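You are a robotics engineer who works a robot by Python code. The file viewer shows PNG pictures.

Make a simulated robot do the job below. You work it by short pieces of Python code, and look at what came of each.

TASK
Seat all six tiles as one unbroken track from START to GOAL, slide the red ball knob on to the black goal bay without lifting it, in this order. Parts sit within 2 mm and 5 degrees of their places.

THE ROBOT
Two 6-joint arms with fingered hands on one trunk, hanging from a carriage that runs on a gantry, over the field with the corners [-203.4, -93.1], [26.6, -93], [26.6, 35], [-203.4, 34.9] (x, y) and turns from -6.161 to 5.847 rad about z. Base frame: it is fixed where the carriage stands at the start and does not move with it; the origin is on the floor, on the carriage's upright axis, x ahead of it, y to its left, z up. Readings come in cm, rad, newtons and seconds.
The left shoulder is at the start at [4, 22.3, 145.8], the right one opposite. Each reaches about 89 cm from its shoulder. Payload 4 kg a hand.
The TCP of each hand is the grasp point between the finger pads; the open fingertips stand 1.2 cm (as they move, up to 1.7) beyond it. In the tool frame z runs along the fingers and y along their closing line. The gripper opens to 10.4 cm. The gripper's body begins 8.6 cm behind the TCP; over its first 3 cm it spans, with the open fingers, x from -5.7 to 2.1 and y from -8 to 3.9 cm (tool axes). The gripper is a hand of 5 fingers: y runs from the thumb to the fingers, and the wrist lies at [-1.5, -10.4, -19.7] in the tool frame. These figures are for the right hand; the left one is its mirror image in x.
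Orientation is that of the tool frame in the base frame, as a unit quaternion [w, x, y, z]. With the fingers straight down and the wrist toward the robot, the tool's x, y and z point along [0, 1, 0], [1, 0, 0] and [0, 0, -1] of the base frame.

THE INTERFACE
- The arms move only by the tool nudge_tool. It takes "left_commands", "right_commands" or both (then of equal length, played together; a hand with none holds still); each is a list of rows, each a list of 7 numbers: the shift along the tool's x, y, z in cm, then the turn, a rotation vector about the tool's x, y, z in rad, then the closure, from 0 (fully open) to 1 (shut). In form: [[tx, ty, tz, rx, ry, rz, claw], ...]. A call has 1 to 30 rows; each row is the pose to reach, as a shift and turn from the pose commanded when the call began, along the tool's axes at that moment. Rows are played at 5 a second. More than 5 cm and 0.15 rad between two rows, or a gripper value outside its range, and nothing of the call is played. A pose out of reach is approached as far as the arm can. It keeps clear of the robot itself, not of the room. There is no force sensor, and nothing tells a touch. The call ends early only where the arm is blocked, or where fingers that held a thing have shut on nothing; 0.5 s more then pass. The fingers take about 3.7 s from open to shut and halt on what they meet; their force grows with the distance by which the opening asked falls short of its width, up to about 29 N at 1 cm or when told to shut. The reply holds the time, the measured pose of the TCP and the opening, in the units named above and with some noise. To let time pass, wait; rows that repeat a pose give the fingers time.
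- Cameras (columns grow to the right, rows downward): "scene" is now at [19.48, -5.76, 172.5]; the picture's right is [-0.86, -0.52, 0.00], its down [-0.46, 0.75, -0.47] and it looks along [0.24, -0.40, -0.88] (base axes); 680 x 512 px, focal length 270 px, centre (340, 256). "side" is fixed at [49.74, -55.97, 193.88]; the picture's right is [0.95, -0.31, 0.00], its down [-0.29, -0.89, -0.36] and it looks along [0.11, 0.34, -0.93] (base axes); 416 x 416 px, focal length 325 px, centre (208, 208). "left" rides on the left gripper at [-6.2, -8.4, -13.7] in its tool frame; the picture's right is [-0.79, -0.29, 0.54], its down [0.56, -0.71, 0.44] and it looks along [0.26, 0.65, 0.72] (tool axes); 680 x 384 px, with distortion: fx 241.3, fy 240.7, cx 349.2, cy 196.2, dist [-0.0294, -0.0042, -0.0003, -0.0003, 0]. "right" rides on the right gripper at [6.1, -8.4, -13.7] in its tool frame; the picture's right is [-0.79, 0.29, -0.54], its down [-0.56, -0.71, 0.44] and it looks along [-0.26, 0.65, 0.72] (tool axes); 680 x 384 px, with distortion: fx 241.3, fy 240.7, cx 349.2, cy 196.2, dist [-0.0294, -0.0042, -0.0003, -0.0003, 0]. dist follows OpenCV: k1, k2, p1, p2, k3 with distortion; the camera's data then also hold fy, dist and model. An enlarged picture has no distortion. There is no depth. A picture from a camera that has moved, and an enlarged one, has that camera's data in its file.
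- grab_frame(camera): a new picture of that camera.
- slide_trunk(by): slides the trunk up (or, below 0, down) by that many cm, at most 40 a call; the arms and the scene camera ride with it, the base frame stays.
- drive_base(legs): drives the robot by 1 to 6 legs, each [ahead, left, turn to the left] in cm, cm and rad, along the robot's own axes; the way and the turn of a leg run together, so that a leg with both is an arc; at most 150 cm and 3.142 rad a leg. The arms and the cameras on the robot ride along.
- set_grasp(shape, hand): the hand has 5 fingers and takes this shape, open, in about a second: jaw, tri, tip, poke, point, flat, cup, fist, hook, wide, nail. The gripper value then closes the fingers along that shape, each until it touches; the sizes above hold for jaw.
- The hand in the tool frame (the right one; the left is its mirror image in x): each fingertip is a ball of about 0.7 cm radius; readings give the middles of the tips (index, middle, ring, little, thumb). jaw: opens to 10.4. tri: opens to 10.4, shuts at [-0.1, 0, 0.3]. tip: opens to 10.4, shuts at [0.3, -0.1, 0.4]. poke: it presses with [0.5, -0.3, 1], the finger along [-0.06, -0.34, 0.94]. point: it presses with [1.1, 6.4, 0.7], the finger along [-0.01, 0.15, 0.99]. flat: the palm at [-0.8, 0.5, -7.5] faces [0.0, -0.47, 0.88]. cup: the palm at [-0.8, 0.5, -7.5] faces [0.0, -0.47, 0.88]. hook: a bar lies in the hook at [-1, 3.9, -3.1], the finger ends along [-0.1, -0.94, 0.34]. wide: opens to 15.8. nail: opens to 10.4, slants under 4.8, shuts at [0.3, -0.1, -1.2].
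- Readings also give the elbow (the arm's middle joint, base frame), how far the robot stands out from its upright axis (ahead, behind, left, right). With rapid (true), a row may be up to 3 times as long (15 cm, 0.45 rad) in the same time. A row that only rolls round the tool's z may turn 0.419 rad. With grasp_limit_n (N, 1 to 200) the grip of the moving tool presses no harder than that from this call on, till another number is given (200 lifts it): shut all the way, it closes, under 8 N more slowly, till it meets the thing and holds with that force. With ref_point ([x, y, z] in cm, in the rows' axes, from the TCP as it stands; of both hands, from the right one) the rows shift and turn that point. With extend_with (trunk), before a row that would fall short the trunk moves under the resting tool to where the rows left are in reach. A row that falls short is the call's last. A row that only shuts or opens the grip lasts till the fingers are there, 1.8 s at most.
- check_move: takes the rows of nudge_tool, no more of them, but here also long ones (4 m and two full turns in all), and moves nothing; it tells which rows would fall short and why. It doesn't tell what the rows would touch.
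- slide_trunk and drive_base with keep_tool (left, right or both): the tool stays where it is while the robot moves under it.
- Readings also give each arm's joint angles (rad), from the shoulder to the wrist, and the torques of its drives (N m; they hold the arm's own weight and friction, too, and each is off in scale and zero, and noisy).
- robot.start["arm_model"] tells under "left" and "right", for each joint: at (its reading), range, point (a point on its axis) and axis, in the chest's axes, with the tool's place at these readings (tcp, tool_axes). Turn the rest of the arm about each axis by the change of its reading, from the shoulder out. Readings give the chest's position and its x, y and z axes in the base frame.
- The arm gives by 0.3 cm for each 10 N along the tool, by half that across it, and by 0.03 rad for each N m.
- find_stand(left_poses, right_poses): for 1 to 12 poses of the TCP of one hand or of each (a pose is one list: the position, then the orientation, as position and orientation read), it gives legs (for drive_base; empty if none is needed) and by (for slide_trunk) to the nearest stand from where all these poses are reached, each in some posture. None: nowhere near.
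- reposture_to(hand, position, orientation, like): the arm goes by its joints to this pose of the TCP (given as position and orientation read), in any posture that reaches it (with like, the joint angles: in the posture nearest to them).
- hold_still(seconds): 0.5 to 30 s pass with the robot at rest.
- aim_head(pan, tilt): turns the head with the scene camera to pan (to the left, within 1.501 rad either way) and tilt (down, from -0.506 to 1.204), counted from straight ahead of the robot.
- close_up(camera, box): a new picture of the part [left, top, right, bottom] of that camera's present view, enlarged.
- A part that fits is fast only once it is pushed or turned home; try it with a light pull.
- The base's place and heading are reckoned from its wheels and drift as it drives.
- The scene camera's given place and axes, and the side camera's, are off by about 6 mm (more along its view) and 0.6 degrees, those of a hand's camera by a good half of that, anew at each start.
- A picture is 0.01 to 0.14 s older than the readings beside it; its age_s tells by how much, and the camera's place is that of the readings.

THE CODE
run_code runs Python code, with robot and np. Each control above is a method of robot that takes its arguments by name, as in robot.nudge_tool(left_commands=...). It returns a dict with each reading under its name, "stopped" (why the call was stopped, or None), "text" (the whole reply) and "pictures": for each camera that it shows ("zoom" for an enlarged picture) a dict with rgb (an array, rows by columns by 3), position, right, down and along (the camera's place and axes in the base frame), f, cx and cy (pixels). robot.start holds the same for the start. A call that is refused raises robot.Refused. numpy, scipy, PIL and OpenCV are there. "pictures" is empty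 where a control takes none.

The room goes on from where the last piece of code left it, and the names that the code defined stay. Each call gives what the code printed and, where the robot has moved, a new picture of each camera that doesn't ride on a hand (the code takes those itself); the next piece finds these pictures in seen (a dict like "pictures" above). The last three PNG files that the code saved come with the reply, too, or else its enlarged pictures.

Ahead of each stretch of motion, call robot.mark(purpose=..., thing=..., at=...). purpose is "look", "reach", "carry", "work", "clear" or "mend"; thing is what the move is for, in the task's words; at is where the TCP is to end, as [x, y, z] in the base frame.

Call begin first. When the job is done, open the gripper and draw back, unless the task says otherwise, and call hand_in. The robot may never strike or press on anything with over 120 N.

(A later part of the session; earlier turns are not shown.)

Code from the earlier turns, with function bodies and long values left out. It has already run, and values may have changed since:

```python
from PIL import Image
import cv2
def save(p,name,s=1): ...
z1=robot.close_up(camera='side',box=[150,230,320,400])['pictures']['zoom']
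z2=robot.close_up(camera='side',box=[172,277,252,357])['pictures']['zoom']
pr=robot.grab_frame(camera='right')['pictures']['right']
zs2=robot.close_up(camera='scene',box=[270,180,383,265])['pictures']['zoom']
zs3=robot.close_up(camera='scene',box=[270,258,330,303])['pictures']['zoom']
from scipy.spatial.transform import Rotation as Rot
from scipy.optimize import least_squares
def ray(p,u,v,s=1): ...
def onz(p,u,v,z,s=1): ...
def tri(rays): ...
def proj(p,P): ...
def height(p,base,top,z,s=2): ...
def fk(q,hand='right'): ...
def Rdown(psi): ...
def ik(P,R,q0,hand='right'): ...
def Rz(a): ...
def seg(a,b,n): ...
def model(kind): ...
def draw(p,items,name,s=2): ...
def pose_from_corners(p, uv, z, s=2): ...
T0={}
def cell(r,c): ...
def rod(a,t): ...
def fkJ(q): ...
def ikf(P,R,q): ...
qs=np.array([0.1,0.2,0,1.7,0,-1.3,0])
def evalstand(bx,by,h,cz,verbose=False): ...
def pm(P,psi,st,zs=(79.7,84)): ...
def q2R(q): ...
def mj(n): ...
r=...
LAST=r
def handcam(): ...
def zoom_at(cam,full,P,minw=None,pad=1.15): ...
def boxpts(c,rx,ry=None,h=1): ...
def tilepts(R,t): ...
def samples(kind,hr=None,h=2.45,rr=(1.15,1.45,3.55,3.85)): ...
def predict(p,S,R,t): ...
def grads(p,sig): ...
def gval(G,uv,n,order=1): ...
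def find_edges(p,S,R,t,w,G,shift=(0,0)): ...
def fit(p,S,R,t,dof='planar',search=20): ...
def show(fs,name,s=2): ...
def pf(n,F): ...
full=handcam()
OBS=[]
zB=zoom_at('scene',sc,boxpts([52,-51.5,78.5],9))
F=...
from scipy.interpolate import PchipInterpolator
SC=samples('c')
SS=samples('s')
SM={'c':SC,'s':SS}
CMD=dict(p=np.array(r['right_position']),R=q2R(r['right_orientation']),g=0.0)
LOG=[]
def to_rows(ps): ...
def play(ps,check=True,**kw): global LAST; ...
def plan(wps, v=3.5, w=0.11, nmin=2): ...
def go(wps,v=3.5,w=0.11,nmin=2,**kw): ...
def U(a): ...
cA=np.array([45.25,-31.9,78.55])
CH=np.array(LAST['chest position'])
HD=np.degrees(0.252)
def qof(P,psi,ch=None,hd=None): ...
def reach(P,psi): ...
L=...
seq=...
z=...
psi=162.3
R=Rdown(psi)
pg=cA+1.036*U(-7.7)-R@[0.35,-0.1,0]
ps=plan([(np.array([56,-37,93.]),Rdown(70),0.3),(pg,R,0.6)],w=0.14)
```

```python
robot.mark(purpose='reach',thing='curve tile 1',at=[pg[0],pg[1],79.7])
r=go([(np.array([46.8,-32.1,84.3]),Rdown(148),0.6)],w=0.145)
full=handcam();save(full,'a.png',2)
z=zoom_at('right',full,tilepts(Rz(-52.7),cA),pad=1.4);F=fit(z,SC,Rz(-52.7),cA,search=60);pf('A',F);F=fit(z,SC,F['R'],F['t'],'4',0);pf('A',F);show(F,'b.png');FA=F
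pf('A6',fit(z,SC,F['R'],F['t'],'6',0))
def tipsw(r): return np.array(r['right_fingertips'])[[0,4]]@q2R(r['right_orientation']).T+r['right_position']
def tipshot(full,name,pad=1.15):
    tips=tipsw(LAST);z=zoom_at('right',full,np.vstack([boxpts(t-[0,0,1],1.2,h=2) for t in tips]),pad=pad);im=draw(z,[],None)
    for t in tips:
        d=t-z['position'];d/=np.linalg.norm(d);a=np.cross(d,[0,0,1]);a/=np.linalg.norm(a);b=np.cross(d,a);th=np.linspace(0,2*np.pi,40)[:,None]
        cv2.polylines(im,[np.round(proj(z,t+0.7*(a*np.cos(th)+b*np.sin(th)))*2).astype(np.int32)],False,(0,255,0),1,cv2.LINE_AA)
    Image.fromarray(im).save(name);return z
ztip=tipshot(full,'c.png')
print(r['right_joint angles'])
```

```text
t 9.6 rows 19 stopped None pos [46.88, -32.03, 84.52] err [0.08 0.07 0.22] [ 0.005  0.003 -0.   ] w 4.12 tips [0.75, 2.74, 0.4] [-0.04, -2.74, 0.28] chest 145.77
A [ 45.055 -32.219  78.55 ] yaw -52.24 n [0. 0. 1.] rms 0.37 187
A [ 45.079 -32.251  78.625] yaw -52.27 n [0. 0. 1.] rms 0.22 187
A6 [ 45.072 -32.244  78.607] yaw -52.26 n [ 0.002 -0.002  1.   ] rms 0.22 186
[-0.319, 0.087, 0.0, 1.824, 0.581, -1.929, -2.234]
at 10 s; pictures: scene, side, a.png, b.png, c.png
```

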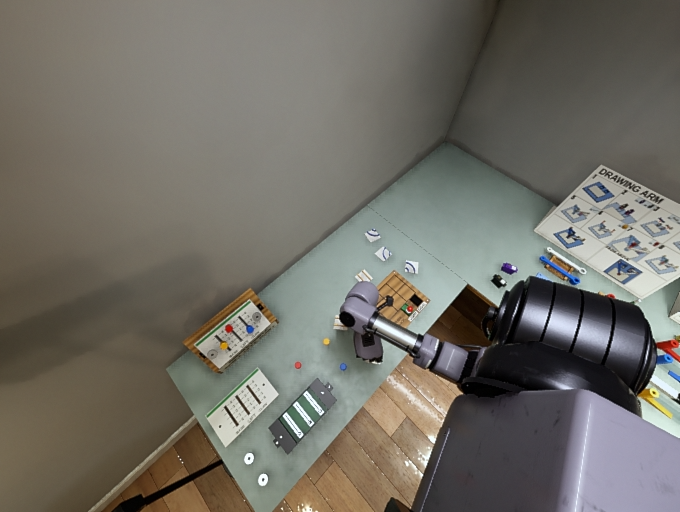

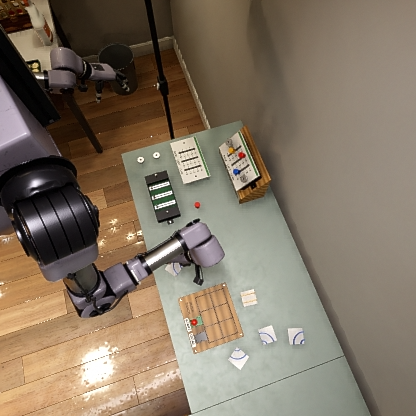

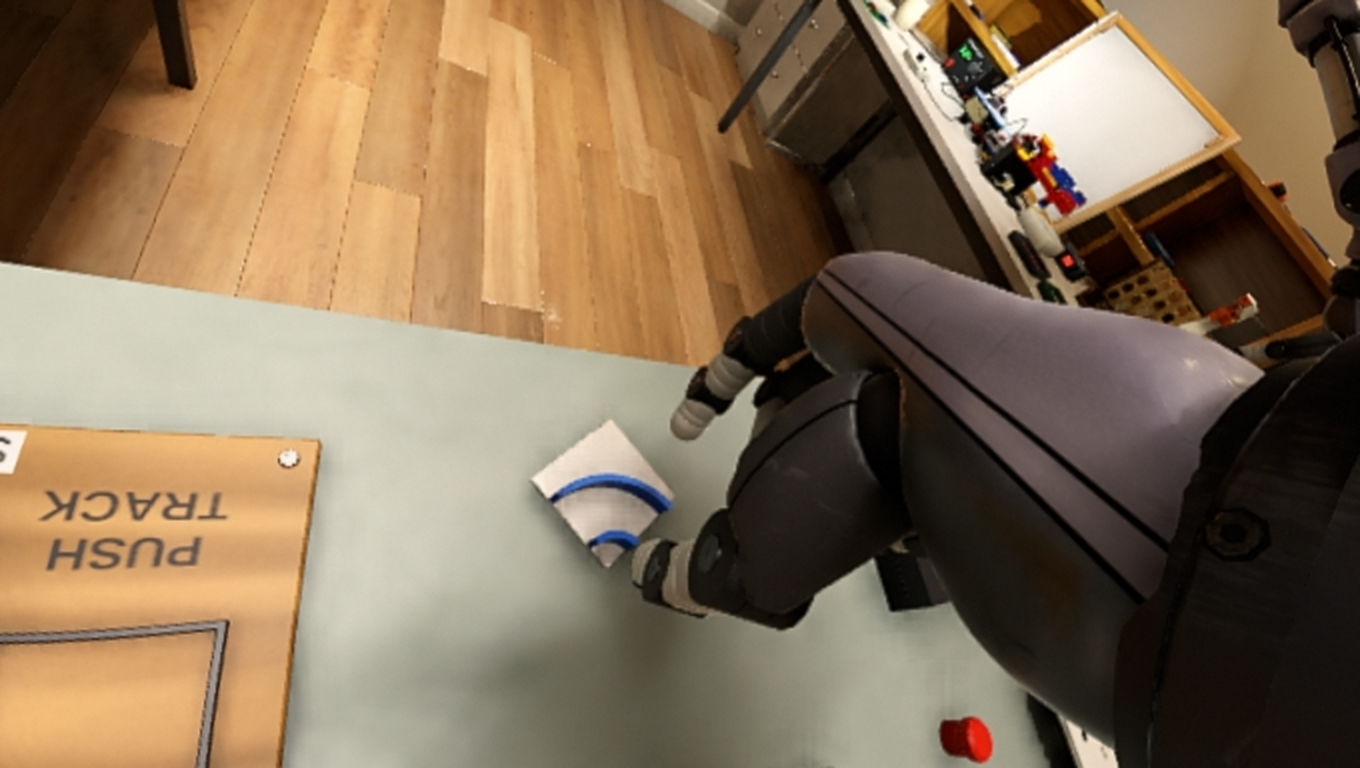

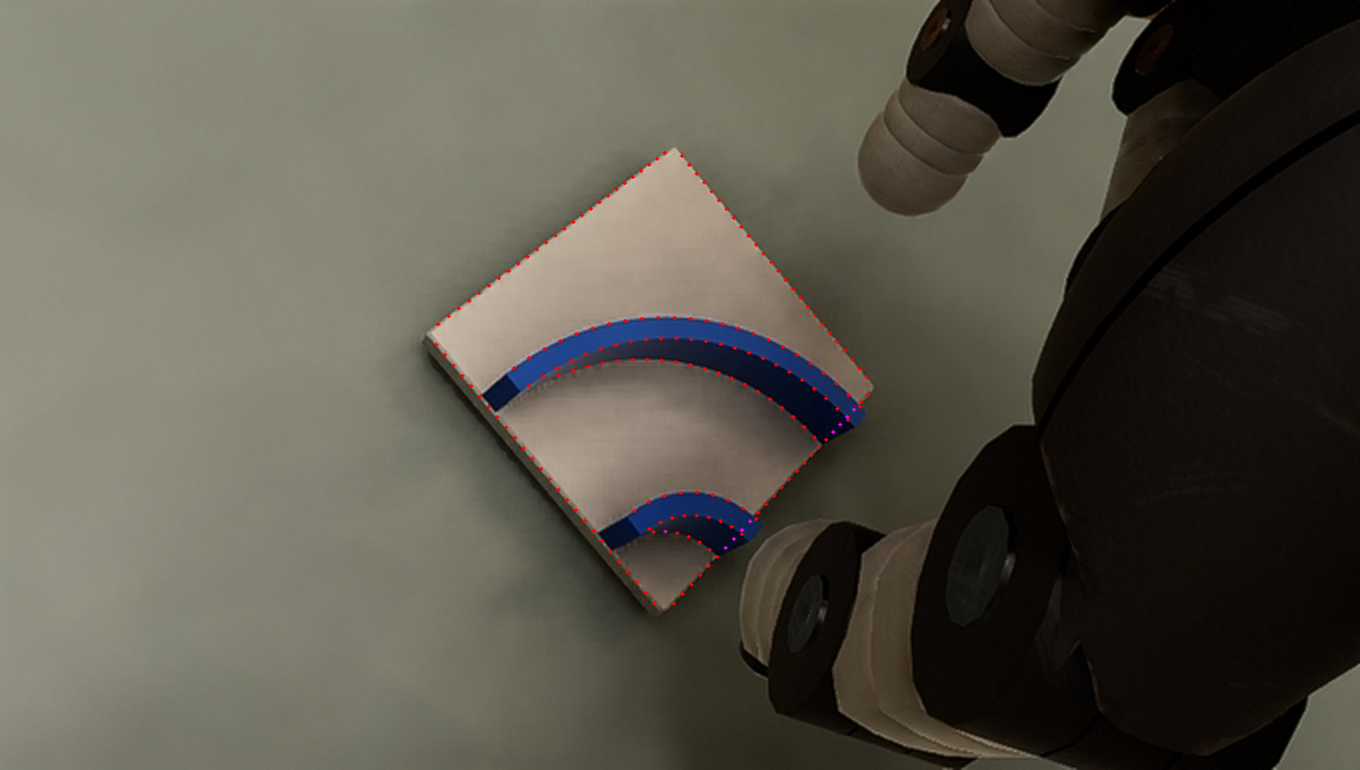

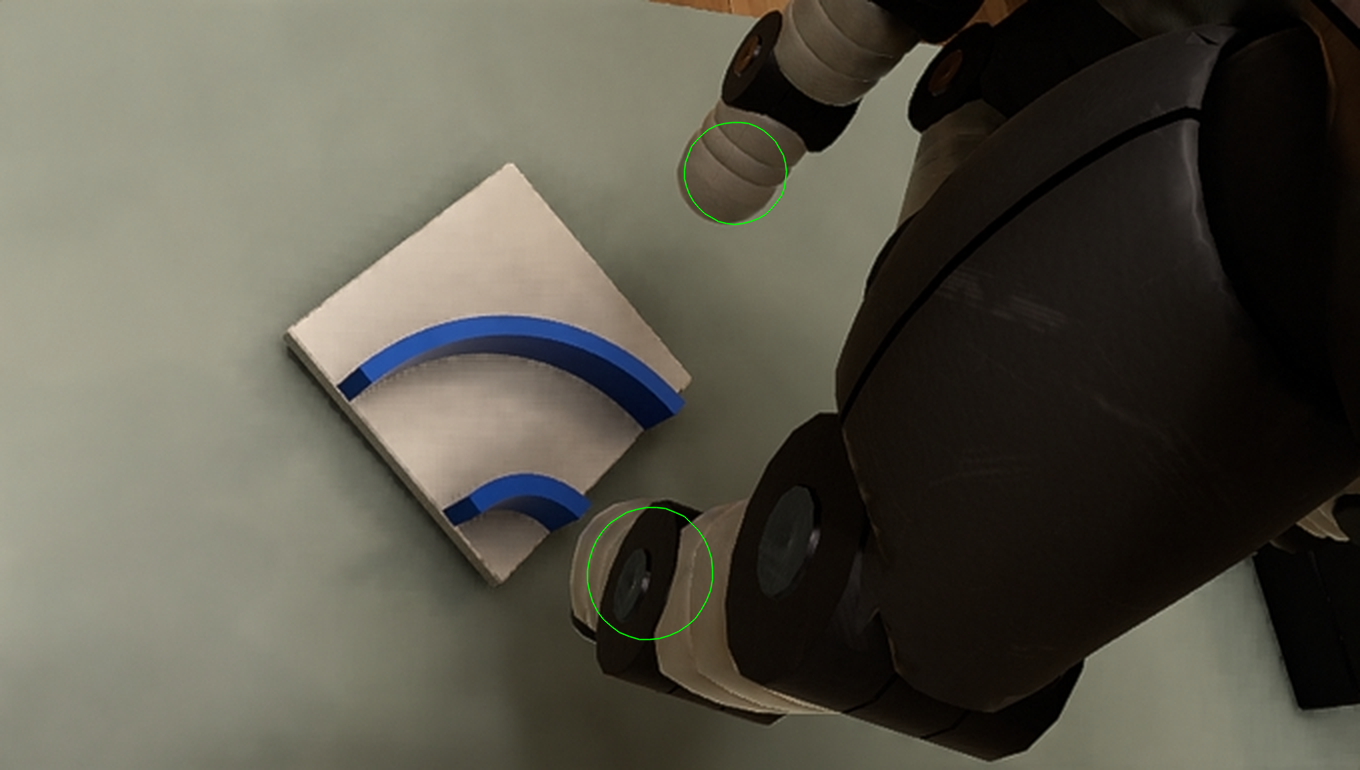

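```python
def gsamples(w=0.25,h=0.25,step=0.3):
    # origin: grid middle at board top; col 9: 0 top edge, 2 foot edge; col 10-11: outward direction
    S=[]
    segs=[((x,y),(0,1)) for x in(-5,0,5) for y in(-5,0,5)]+[((x,y),(1,0)) for x in(-2.5,2.5) for y in(-7.5,-2.5,2.5,7.5)]
    for c,d in segs:
        c=np.r_[c,0.];d=np.r_[d,0.];n=np.array([-d[1],d[0],0])
        for s in np.arange(-2.1,2.11,step):
            for sg in(-1,1):
                p=c+s*d+sg*n*w/2
                S.append(np.r_[p+[0,0,h],d,0,0,0,0,sg*n[:2]]);S.append(np.r_[p,d,sg*n,2,sg*n[:2]])
    return np.array(S)
SG=gsamples()
g0=np.array([54.15,-52.05,78.3])
zg=zoom_at('right',full,boxpts([51.3,-47,78.3],2.8,h=0.2));FG=fit(zg,SG,np.eye(3),g0,search=20);pf('G',FG);show(FG,'a.png')
VIEWS=[]  # (object, camera, view id, fit)
for n,F in OBS: VIEWS.append((n,'right',0,fit(F['p'],SM[T0[n][0]],F['R'],F['t'],'4',0)))
VIEWS+= [('A','right',1,FA),('G','right',1,FG)]
for cam,names in (('scene',('B','C','D')),('side',('B','C','D','S2'))):
    for n in names:
        k,c,a=T0[n];z=zoom_at(cam,seen[cam],tilepts(Rz(a),c),minw=60 if cam=='scene' else 40);F=fit(z,SM[k],Rz(a),c,search=30);pf(cam+n,F);VIEWS.append((n,cam,2,F))
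F=fit(zB,SG,np.eye(3),g0,search=20);pf('sceneG',F);VIEWS.append(('G','scene',2,F))
k,c,a=T0['S2'];F=fit(zB,SS,Rz(a),c);pf('sceneS2',F);VIEWS.append(('S2','scene',2,F))
F=fit(z2,SG,np.eye(3),g0,search=20);pf('sideG',F);VIEWS.append(('G','side',2,F))
for n in ('A','S1'):
    k,c,a=T0[n]
    for cam,z in (('scene0',zs3),('side',z1)):
        F=fit(z,SM[k],Rz(a+(1.7 if n=='S1' else 0)),c,search=30 if cam!='side' else 0);pf(cam+n,F);VIEWS.append((n,cam,2,F))
for n in ('B','C','D','S2'):
    k,c,a=T0[n];F=fit(zs2,SM[k],Rz(a),c,search=10);pf('scene0'+n,F);VIEWS.append((n,'scene0',2,F))
z=zoom_at('side',seen['side'],boxpts([48,-33,80],5,h=8));save(z,'b.png',2)
Rm=q2R(LAST['right_orientation']);print(Rm.T@(full['position']-LAST['right_position']))
```

```text
G [ 54.022 -52.125  78.3  ] yaw 0.27 n [0. 0. 1.] rms 0.56 59
sceneB [ 56.58  -65.999  78.55 ] yaw 33.65 n [0. 0. 1.] rms 0.29 203
sceneC [ 68.051 -62.498  78.55 ] yaw 178.33 n [0. 0. 1.] rms 0.24 188
sceneD [ 76.852 -65.814  78.55 ] yaw -105.74 n [0. 0. 1.] rms 0.32 187
sideB [ 56.715 -66.41   78.55 ] yaw 34.01 n [0. 0. 1.] rms 0.29 169
sideC [ 68.215 -62.818  78.55 ] yaw 178.59 n [0. 0. 1.] rms 0.27 174
sideD [ 77.028 -66.091  78.55 ] yaw -105.30 n [0. 0. 1.] rms 0.36 190
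sideS2 [ 66.586 -49.776  78.55 ] yaw -5.29 n [0. 0. 1.] rms 0.41 165
sceneG [ 54.108 -51.255  78.3  ] yaw -0.02 n [0. 0. 1.] rms 0.58 661
sceneS2 [ 66.502 -49.522  78.55 ] yaw -5.59 n [0. 0. 1.] rms 0.25 198
sideG [ 54.163 -51.539  78.3  ] yaw 0.28 n [0. 0. 1.] rms 0.69 510
scene0A [ 45.428 -31.457  78.55 ] yaw -52.63 n [0. 0. 1.] rms 0.25 192
sideA [ 45.114 -31.651  78.55 ] yaw -52.65 n [0. 0. 1.] rms 0.20 180
scene0S1 [ 60.544 -31.539  78.55 ] yaw 36.94 n [0. 0. 1.] rms 0.33 193
sideS1 [ 60.306 -31.649  78.55 ] yaw 37.38 n [0. 0. 1.] rms 0.27 168
scene0B [ 56.843 -66.164  78.55 ] yaw 33.57 n [0. 0. 1.] rms 0.23 198
scene0C [ 68.351 -62.647  78.55 ] yaw 178.35 n [0. 0. 1.] rms 0.34 189
scene0D [ 77.167 -65.987  78.55 ] yaw -105.71 n [0. 0. 1.] rms 0.37 190
scene0S2 [ 66.765 -49.629  78.55 ] yaw -5.61 n [0. 0. 1.] rms 0.31 195
[  5.956  -8.298 -13.641]
at 10 s; pictures: a.png, b.png
```

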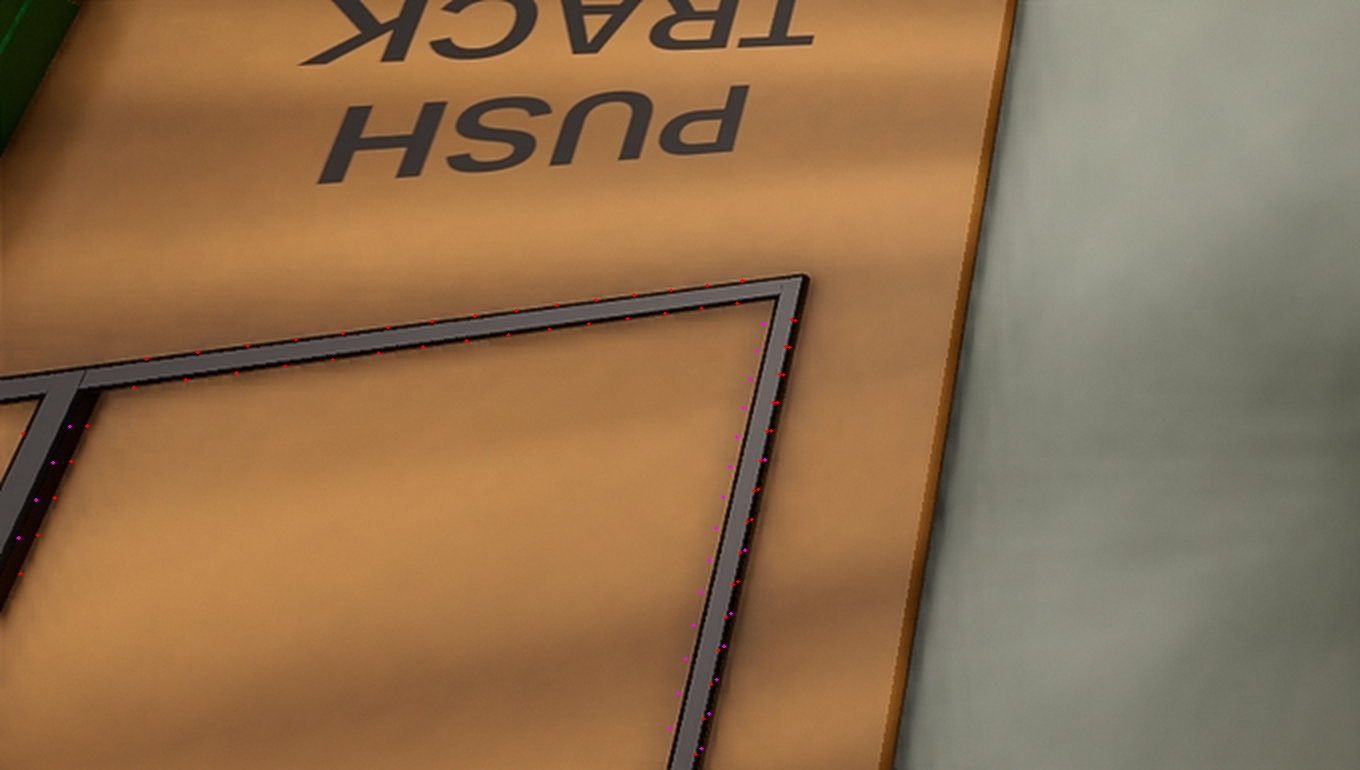

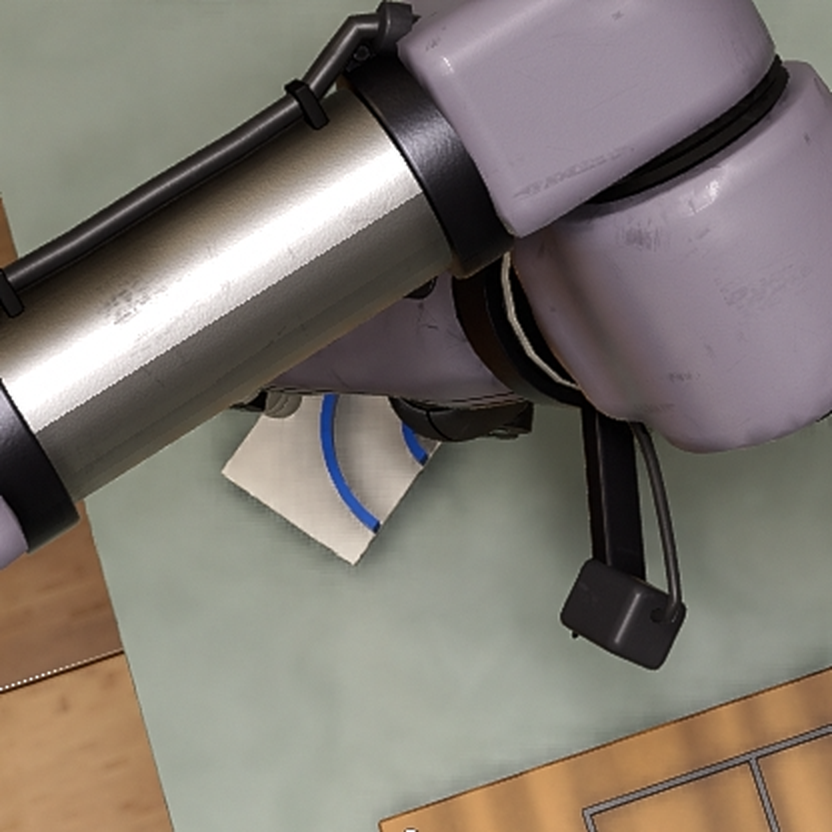

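```python
_gs=gsamples
def gsil(w=0.2,h=0.2):
    S=_gs(w,h);top=S[:,9]==0
    S[top,6:8]=-100*S[top,10:12];S[~top,6:9]*=100;return S
SG=gsil()
VIEWS=[(n,c,v,(fit(F['p'],SG,F['R'],F['t'],'4',0) if n=='G' else F)) for n,c,v,F in VIEWS]
def camR(p): 
    M=np.array([p['right'],p['down'],p['along']]).T;u,_,vt=np.linalg.svd(M);return u@vt
def corr(p,x):
    M=camR(p);M2=M@Rot.from_rotvec(x[3:6]).as_matrix();q=dict(p)
    q.update(position=np.array(p['position'])+M@x[:3],right=M2[:,0],down=M2[:,1],along=M2[:,2],raw=p);return q
TIPOBS=[(ztip,tipsw(LAST)[0],np.array([729.5,172.5])/2)]
names=['A','B','C','D','S1','S2','G'];cams=['right','scene','scene0','side']
def bundle():
    vids=sorted({v for n,c,v,F in VIEWS if c=='right'})
    x0=np.r_[np.concatenate([np.r_[T0[n][1][:2],T0[n][2]] if n!='G' else [54.1,-52,0] for n in names]),78.55,78.3,.2,.2,np.zeros(24),np.zeros(6*len(vids))]
    def f(x,rep=False):
        out=[];cx=x[25:49].reshape(4,6);vx=x[49:].reshape(-1,6)
        for n,c,v,F in VIEWS:
            i=names.index(n);t=np.r_[x[3*i:3*i+2],x[22] if n=='G' else x[21]];R=Rz(x[3*i+2]);ok=F['ok'];S=F['S'][ok];P=S[:,:3].copy()
            if n=='G':P[:,:2]+=S[:,10:12]*(x[23]-0.2)/2;P[:,2]=(S[:,9]==0)*x[24]
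            p=corr(F['p'].get('raw',F['p']),cx[cams.index(c)]+(vx[vids.index(v)] if c=='right' else 0))
            e=((proj(p,P@R.T+t)-F['e'][ok])*F['nn'][ok]).sum(1)
            if rep:print(n,c,v,round(np.median(abs(e))*1.48,2),end='; ')
            out.append(np.sign(e)*np.sqrt(2*(np.sqrt(1+(e/.5)**2)-1))*0.4)
        for p,P,uv in TIPOBS:
            p=corr(p.get('raw',p),cx[0]);out.append((proj(p,P)[0]-uv)/p['f']*18/0.07)
        sg=np.array([[.3,.3,.5,.006,.006,.006]]+[[.7,.7,1.2,.012,.012,.012]]*3)
        out.append((cx/sg).ravel());out.append((vx/[.02,.02,.02,.0007,.0007,.0007]).ravel())
        return np.concatenate(out)
    s=least_squares(f,x0,x_scale='jac',max_nfev=40);x=s.x;f(x,True);sd=np.sqrt(np.diag(np.linalg.inv(s.jac.T@s.jac)))
    print();print(x[:21].reshape(7,3),x[21:25],sd[21:25],sd[:3]);print(x[25:49].reshape(4,6),sd[25:31]);print(x[49:].reshape(-1,6)*[1,1,1,10,10,10])
    return x
X=bundle()
```

```text
S1 right 0 0.43; S2 right 0 0.38; D right 0 0.46; A right 1 0.27; G right 1 1.22; B scene 2 0.27; C scene 2 0.24; D scene 2 0.37; B side 2 0.47; C side 2 0.35; D side 2 0.33; S2 side 2 0.58; G scene 2 0.38; S2 scene 2 0.28; G side 2 0.4; A scene0 2 0.28; A side 2 0.47; S1 scene0 2 0.36; S1 side 2 0.23; B scene0 2 0.21; C scene0 2 0.29; D scene0 2 0.32; S2 scene0 2 0.35; 
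[[  45.124  -32.183  -52.308]
 [  56.604  -66.851   33.898]
 [  68.069  -63.286  178.524]
 [  76.865  -66.565 -105.42 ]
 [  60.212  -32.214   37.122]
 [  66.466  -50.285   -5.346]
 [  54.088  -51.992    0.148]] [78.612 78.586  0.217  0.321] [0.112 0.113 0.007 0.037] [0.04  0.04  0.219]
[[ 0.118 -0.036 -0.001 -0.003 -0.002 -0.002]
 [ 0.06  -0.595  0.26  -0.001  0.005 -0.005]
 [ 0.303 -0.673  0.139 -0.002  0.003 -0.004]
 [-0.439  0.501  0.187 -0.001  0.005 -0.   ]] [0.061 0.07  0.091 0.003 0.002 0.002]
[[ 0.005 -0.003 -0.007 -0.003  0.005  0.004]
 [-0.004  0.005  0.007  0.003 -0.005 -0.004]]
at 10 s; pictures: none, as the robot has not moved
```

```python
CX=X[25:31].copy();TP={n:(np.r_[X[3*i:3*i+2],X[21]],X[3*i+2]) for i,n in enumerate(names[:6])}
VIEWS=[v for v in VIEWS if not(v[0]=='G' and v[1]=='right')]
MOUNTS=[(robot.start,pr),(LAST,full)]
MP=np.array([6.08,-8.39,-13.67])
def mountR(): return Rot.from_matrix([q2R(r['right_orientation']).T@camR(p) for r,p in MOUNTS]).mean().as_matrix()
MR=mountR()
def tcp_of(p):
    p=p.get('raw',p);R=camR(p)@MR.T;return np.array(p['position'])-R@MP,R
def look():
    global full,ACT,OFF
    raw=handcam();MOUNTS.append((LAST,raw));full=corr(raw,CX);ACT=tcp_of(raw)
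    OFF=(ACT[0]-CMD['p'],Rot.from_matrix(ACT[1]@CMD['R'].T).as_rotvec());print('act',ACT[0],'off',OFF[0],np.degrees(OFF[1]))
def hz(P,pad=1.15): return corr(zoom_at('right',full,P,pad=pad),CX)
look()
PM=np.array([0.33,0,0])
def grasp_pose(kind,c,yaw,psi,dz=1.17):
    R=Rdown(psi);p=np.array(c)+(1.05*U(yaw+45) if kind=='c' else 0)-R@PM;p[2]=c[2]+dz;return p,R
c,a=TP['A'];p,R=grasp_pose('c',c,a,a+45+180-10);print(p)
robot.mark(purpose='reach',thing='curve tile 1',at=list(p))
p=p-OFF[0]
r=go([(p+[0,0,2.0],R,0.6),(p,R,0.6)],v=1.2,w=0.09)
look()
z=hz(tilepts(Rz(a),c),1.3);F=fit(z,SC,Rz(a),c,'4',20);pf('A',F);show(F,'a.png');VIEWS.append(('A','right',len(LOG)+10,F))
def tips_in(F): 
    t=np.array(LAST['right_fingertips'])[[0,4]]@ACT[1].T+ACT[0];t=(t-F['t'])@F['R'];print('tips in tile',t,'r',np.linalg.norm(t[:,:2]-2.5,axis=1))
tips_in(F)
print(r['right_joint torques'],LOG[-2][1]['right_joint torques'])
```

```text
act [ 46.874 -31.899  84.474] off [0.074 0.201 0.174] [0.226 0.085 0.072]
[ 46.263 -32.002  79.782]
t 11.5 rows 7 stopped None pos [46.33, -32.2, 79.7] err [0.141 0.003 0.092] [-0.004  0.005 -0.002] w 4.02 tips [0.75, 2.74, 0.4] [0.01, -2.88, 0.34] chest 145.77
act [ 46.255 -32.328  79.742] off [ 0.066 -0.126  0.134] [-0.049  0.269  0.068]
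A [ 44.882 -32.381  79.041] yaw -49.28 n [0. 0. 1.] rms 0.62 17
tips in tile [[-1.07  -1.016  0.314]
 [ 3.301  2.593  0.349]] r [5.01  0.807]
[1.77, 0.09, -0.49, 3.7, -0.52, -0.42, 0.05] [1.48, 1.02, -0.52, 3.77, -0.45, -0.37, 0.04]
at 12 s; pictures: scene, side, a.png
```

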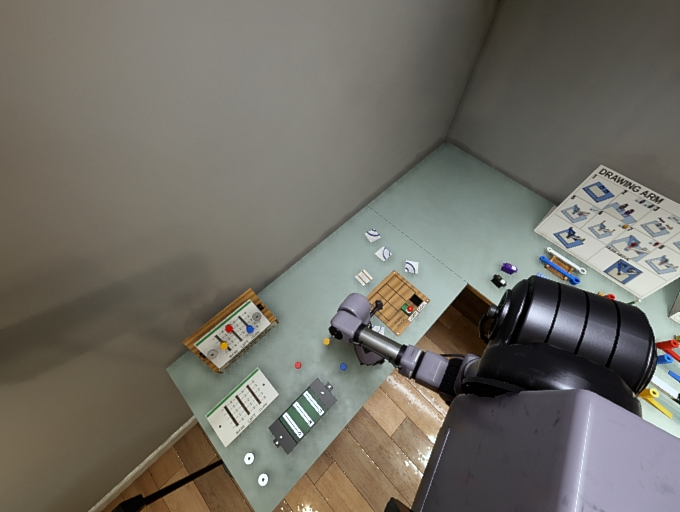

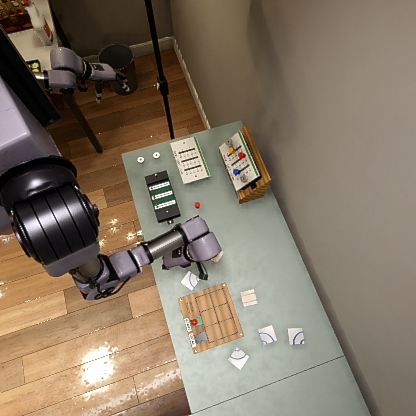

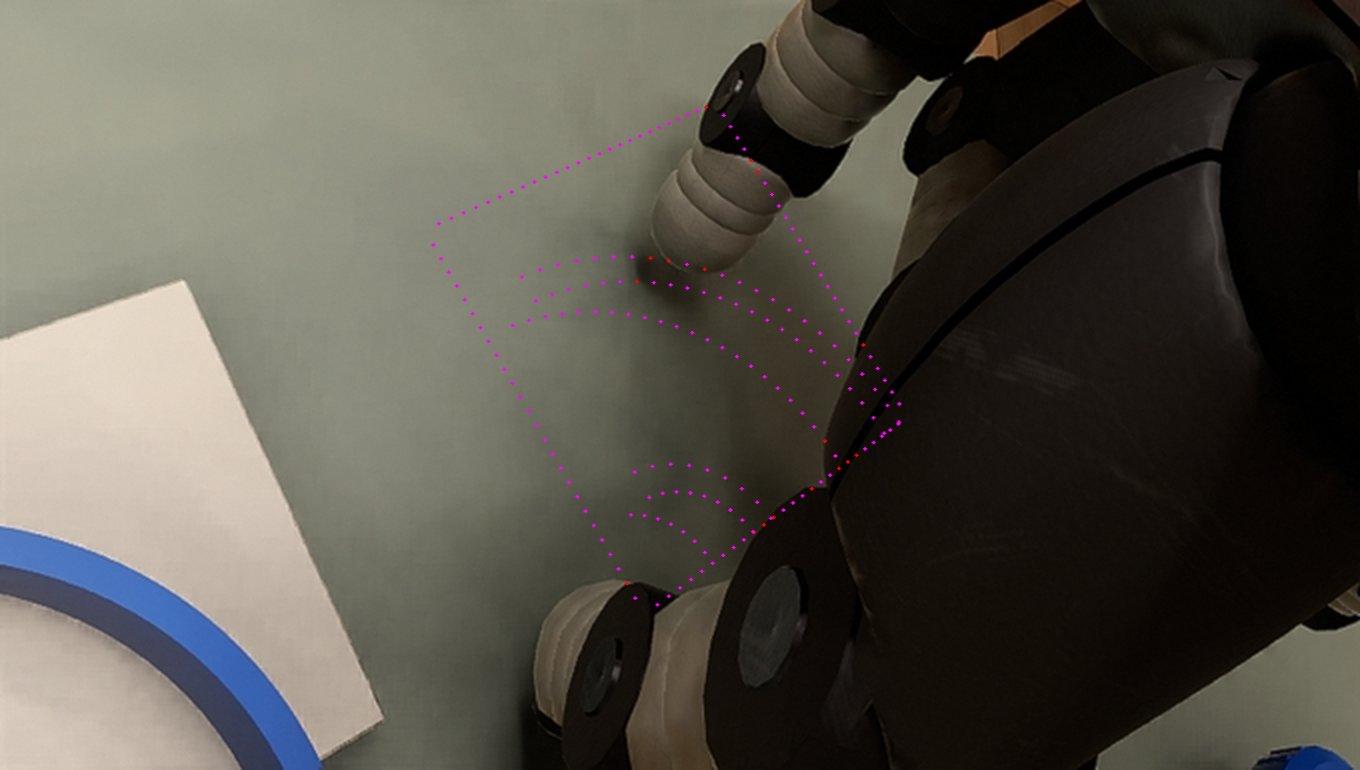

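```python
VIEWS.pop()
save(full,'a.png',2)
z=zoom_at('side',seen['side'],boxpts([48,-35,79],5.5,h=3));save(z,'b.png',2)
zsc=zoom_at('scene',seen['scene'],boxpts([48,-35,79],5.5,h=3),minw=70);save(zsc,'c.png',2)
print(LAST['text'])
for i in range(3):
    p_=handcam();print(p_['position'],p_['age_s'])
```

```text
time_s: 11.5
left_position: [42.08, 35.08, 93.76]
left_orientation: [0.0, 0.612, 0.791, 0.0]
left_width: 10.37
left_shape: jaw
left_fingertips: [[-1.06, 5.83, 0.33], [1.08, 5.83, 0.4], [3.16, 5.95, 0.0], [5.55, 5.44, -1.85], [0.05, -5.88, 0.08]]
left_joint angles: [-0.698, 0.749, 0.0, 2.016, 0.264, -0.628, 0.522]
left_joint torques: [-0.46, 8.93, -0.01, 4.72, -0.83, 0.62, 0.09]
left_elbow: [2.22, 28.3, 124.7]
right_position: [46.33, -32.2, 79.7]
right_orientation: [-0.003, -0.592, 0.806, 0.0]
right_width: 4.02
right_shape: tip
right_fingertips: [[0.75, 2.74, 0.4], [-1.02, -0.39, -4.67], [-2.64, -0.71, -5.49], [-4.24, -1.04, -6.25], [0.01, -2.88, 0.34]]
right_joint angles: [-0.244, -0.007, 0.0, 1.576, 0.332, -1.888, -2.573]
right_joint torques: [1.77, 0.09, -0.49, 3.7, -0.52, -0.42, 0.05]
right_elbow: [27.31, -35.34, 111.53]
right joints allow a turn about the tool's z of: [2.618, -0.349]
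trunk travel left (down, up): [-71.1, 8.9]
robot x, y, heading: [23.43, -13.37, 0.252]
stands out: [38.0, 17.3, 53.5, 36.2]
chest position: [23.16, -13.57, 145.77]
chest axes: [[0.9684, 0.2492, 0.0], [-0.2492, 0.9684, 0.0], [-0.0001, 0.0, 1.0]]
head pan, tilt: [-1.028, 1.079]
[ 52.53 -40.61  93.39] 0.044
[ 52.53 -40.61  93.39] 0.044
[ 52.53 -40.61  93.39] 0.044
at 12 s; pictures: a.png, b.png, c.png
```

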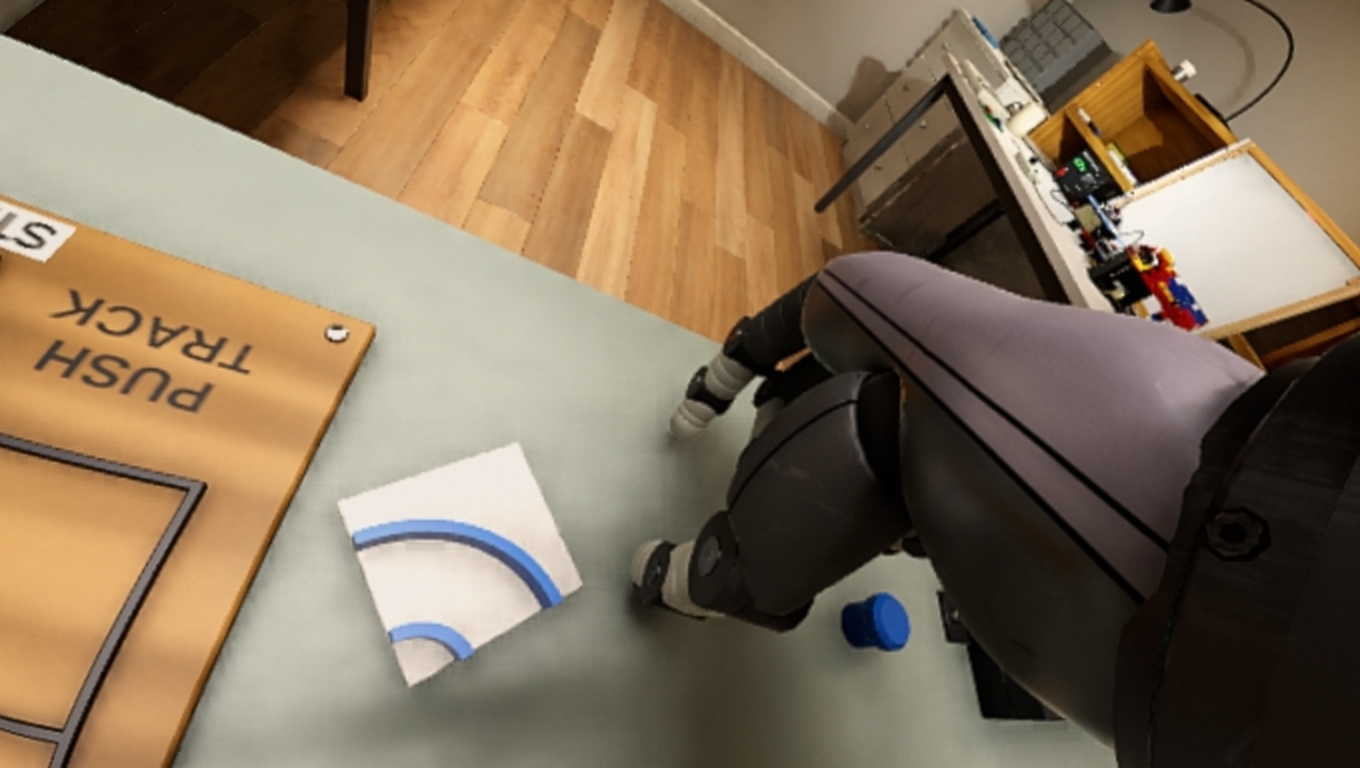

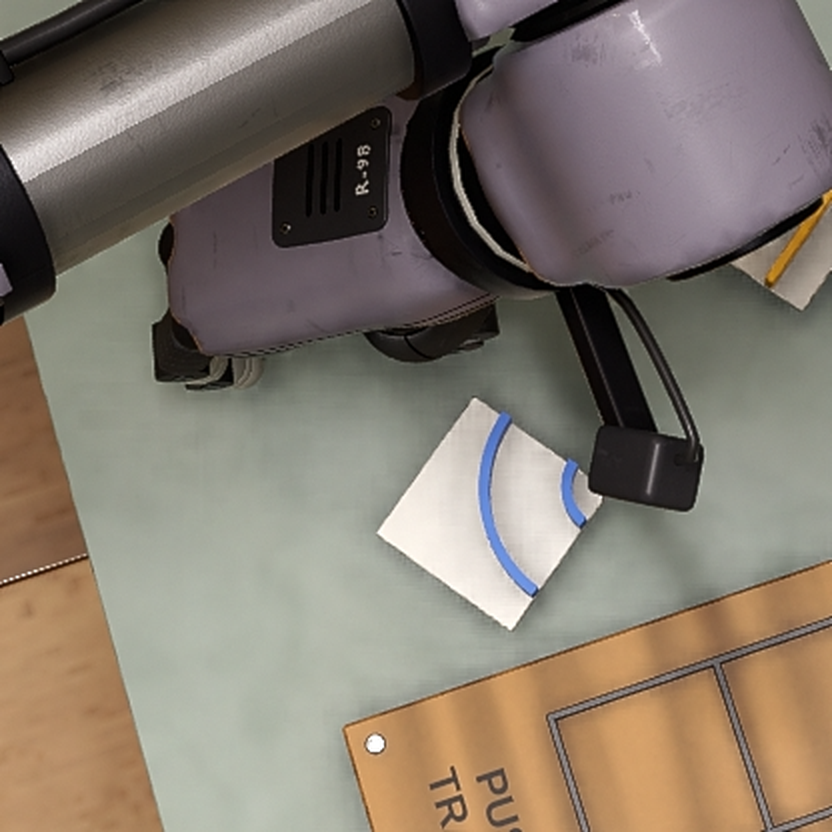

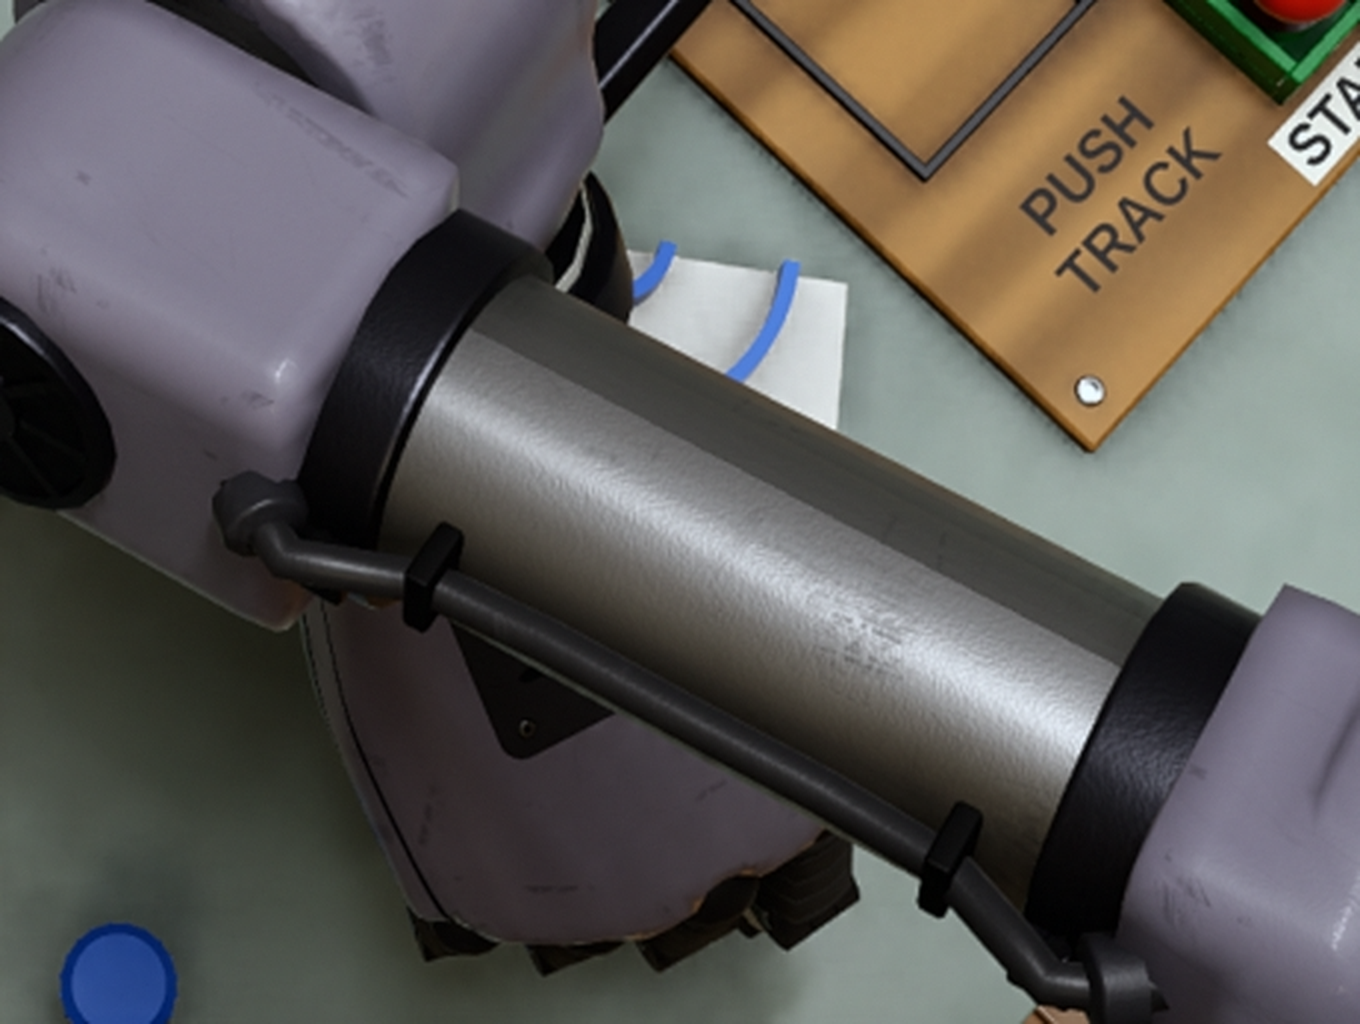

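```python
c,a,sz=pose_from_corners(full,[(409,686),(582,584),(517,442),(338,500)],78.61);print(c,a,sz)
z=hz(tilepts(Rz(a),c),1.2);F=fit(z,SC,Rz(a),c,'4',20);pf('A',F);show(F,'a.png');FA=F
zg2=hz(boxpts([51.6,-47,78.3],3.2,h=0.2),1.0)
FG=fit(zg2,SG,np.eye(3),[54.08,-52.05,78.4],search=30);pf('G',FG);FG=fit(zg2,SG,FG['R'],FG['t'],'4',0);pf('G',FG);show(FG,'b.png')
F_=fit(corr(zg,CX),SG,np.eye(3),FG['t'],search=30);pf('Gprev',F_)
zt2=tipshot(full,'c.png')
# other tiles unchanged?
for n in ('B','C','D','S2'):
    c_,a_=TP[n];z=zoom_at('side',seen['side'],tilepts(Rz(a_),c_),minw=40);pf(n,fit(corr(z,X[43:49]),SM[T0[n][0]],Rz(a_),c_,search=10))
```

```text
[ 49.187 -38.68   78.61 ] -53.2986537400158 4.877581928864011
A [ 49.235 -38.658  78.676] yaw -53.17 n [0. 0. 1.] rms 0.32 191
G [ 53.98 -52.17  78.4 ] yaw 0.07 n [0. 0. 1.] rms 0.11 51
G [ 53.983 -52.204  78.28 ] yaw 0.07 n [0. 0. 1.] rms 0.21 53
Gprev [ 54.039 -52.088  78.28 ] yaw 0.18 n [0. 0. 1.] rms 0.31 67
B [ 56.599 -66.851  78.612] yaw 33.95 n [0. 0. 1.] rms 0.47 170
C [ 68.073 -63.29   78.612] yaw 178.51 n [0. 0. 1.] rms 0.33 175
D [ 76.865 -66.565  78.612] yaw -105.40 n [0. 0. 1.] rms 0.30 191
S2 [ 66.459 -50.28   78.612] yaw -5.28 n [0. 0. 1.] rms 0.42 165
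at 12 s; pictures: a.png, b.png, c.png
```

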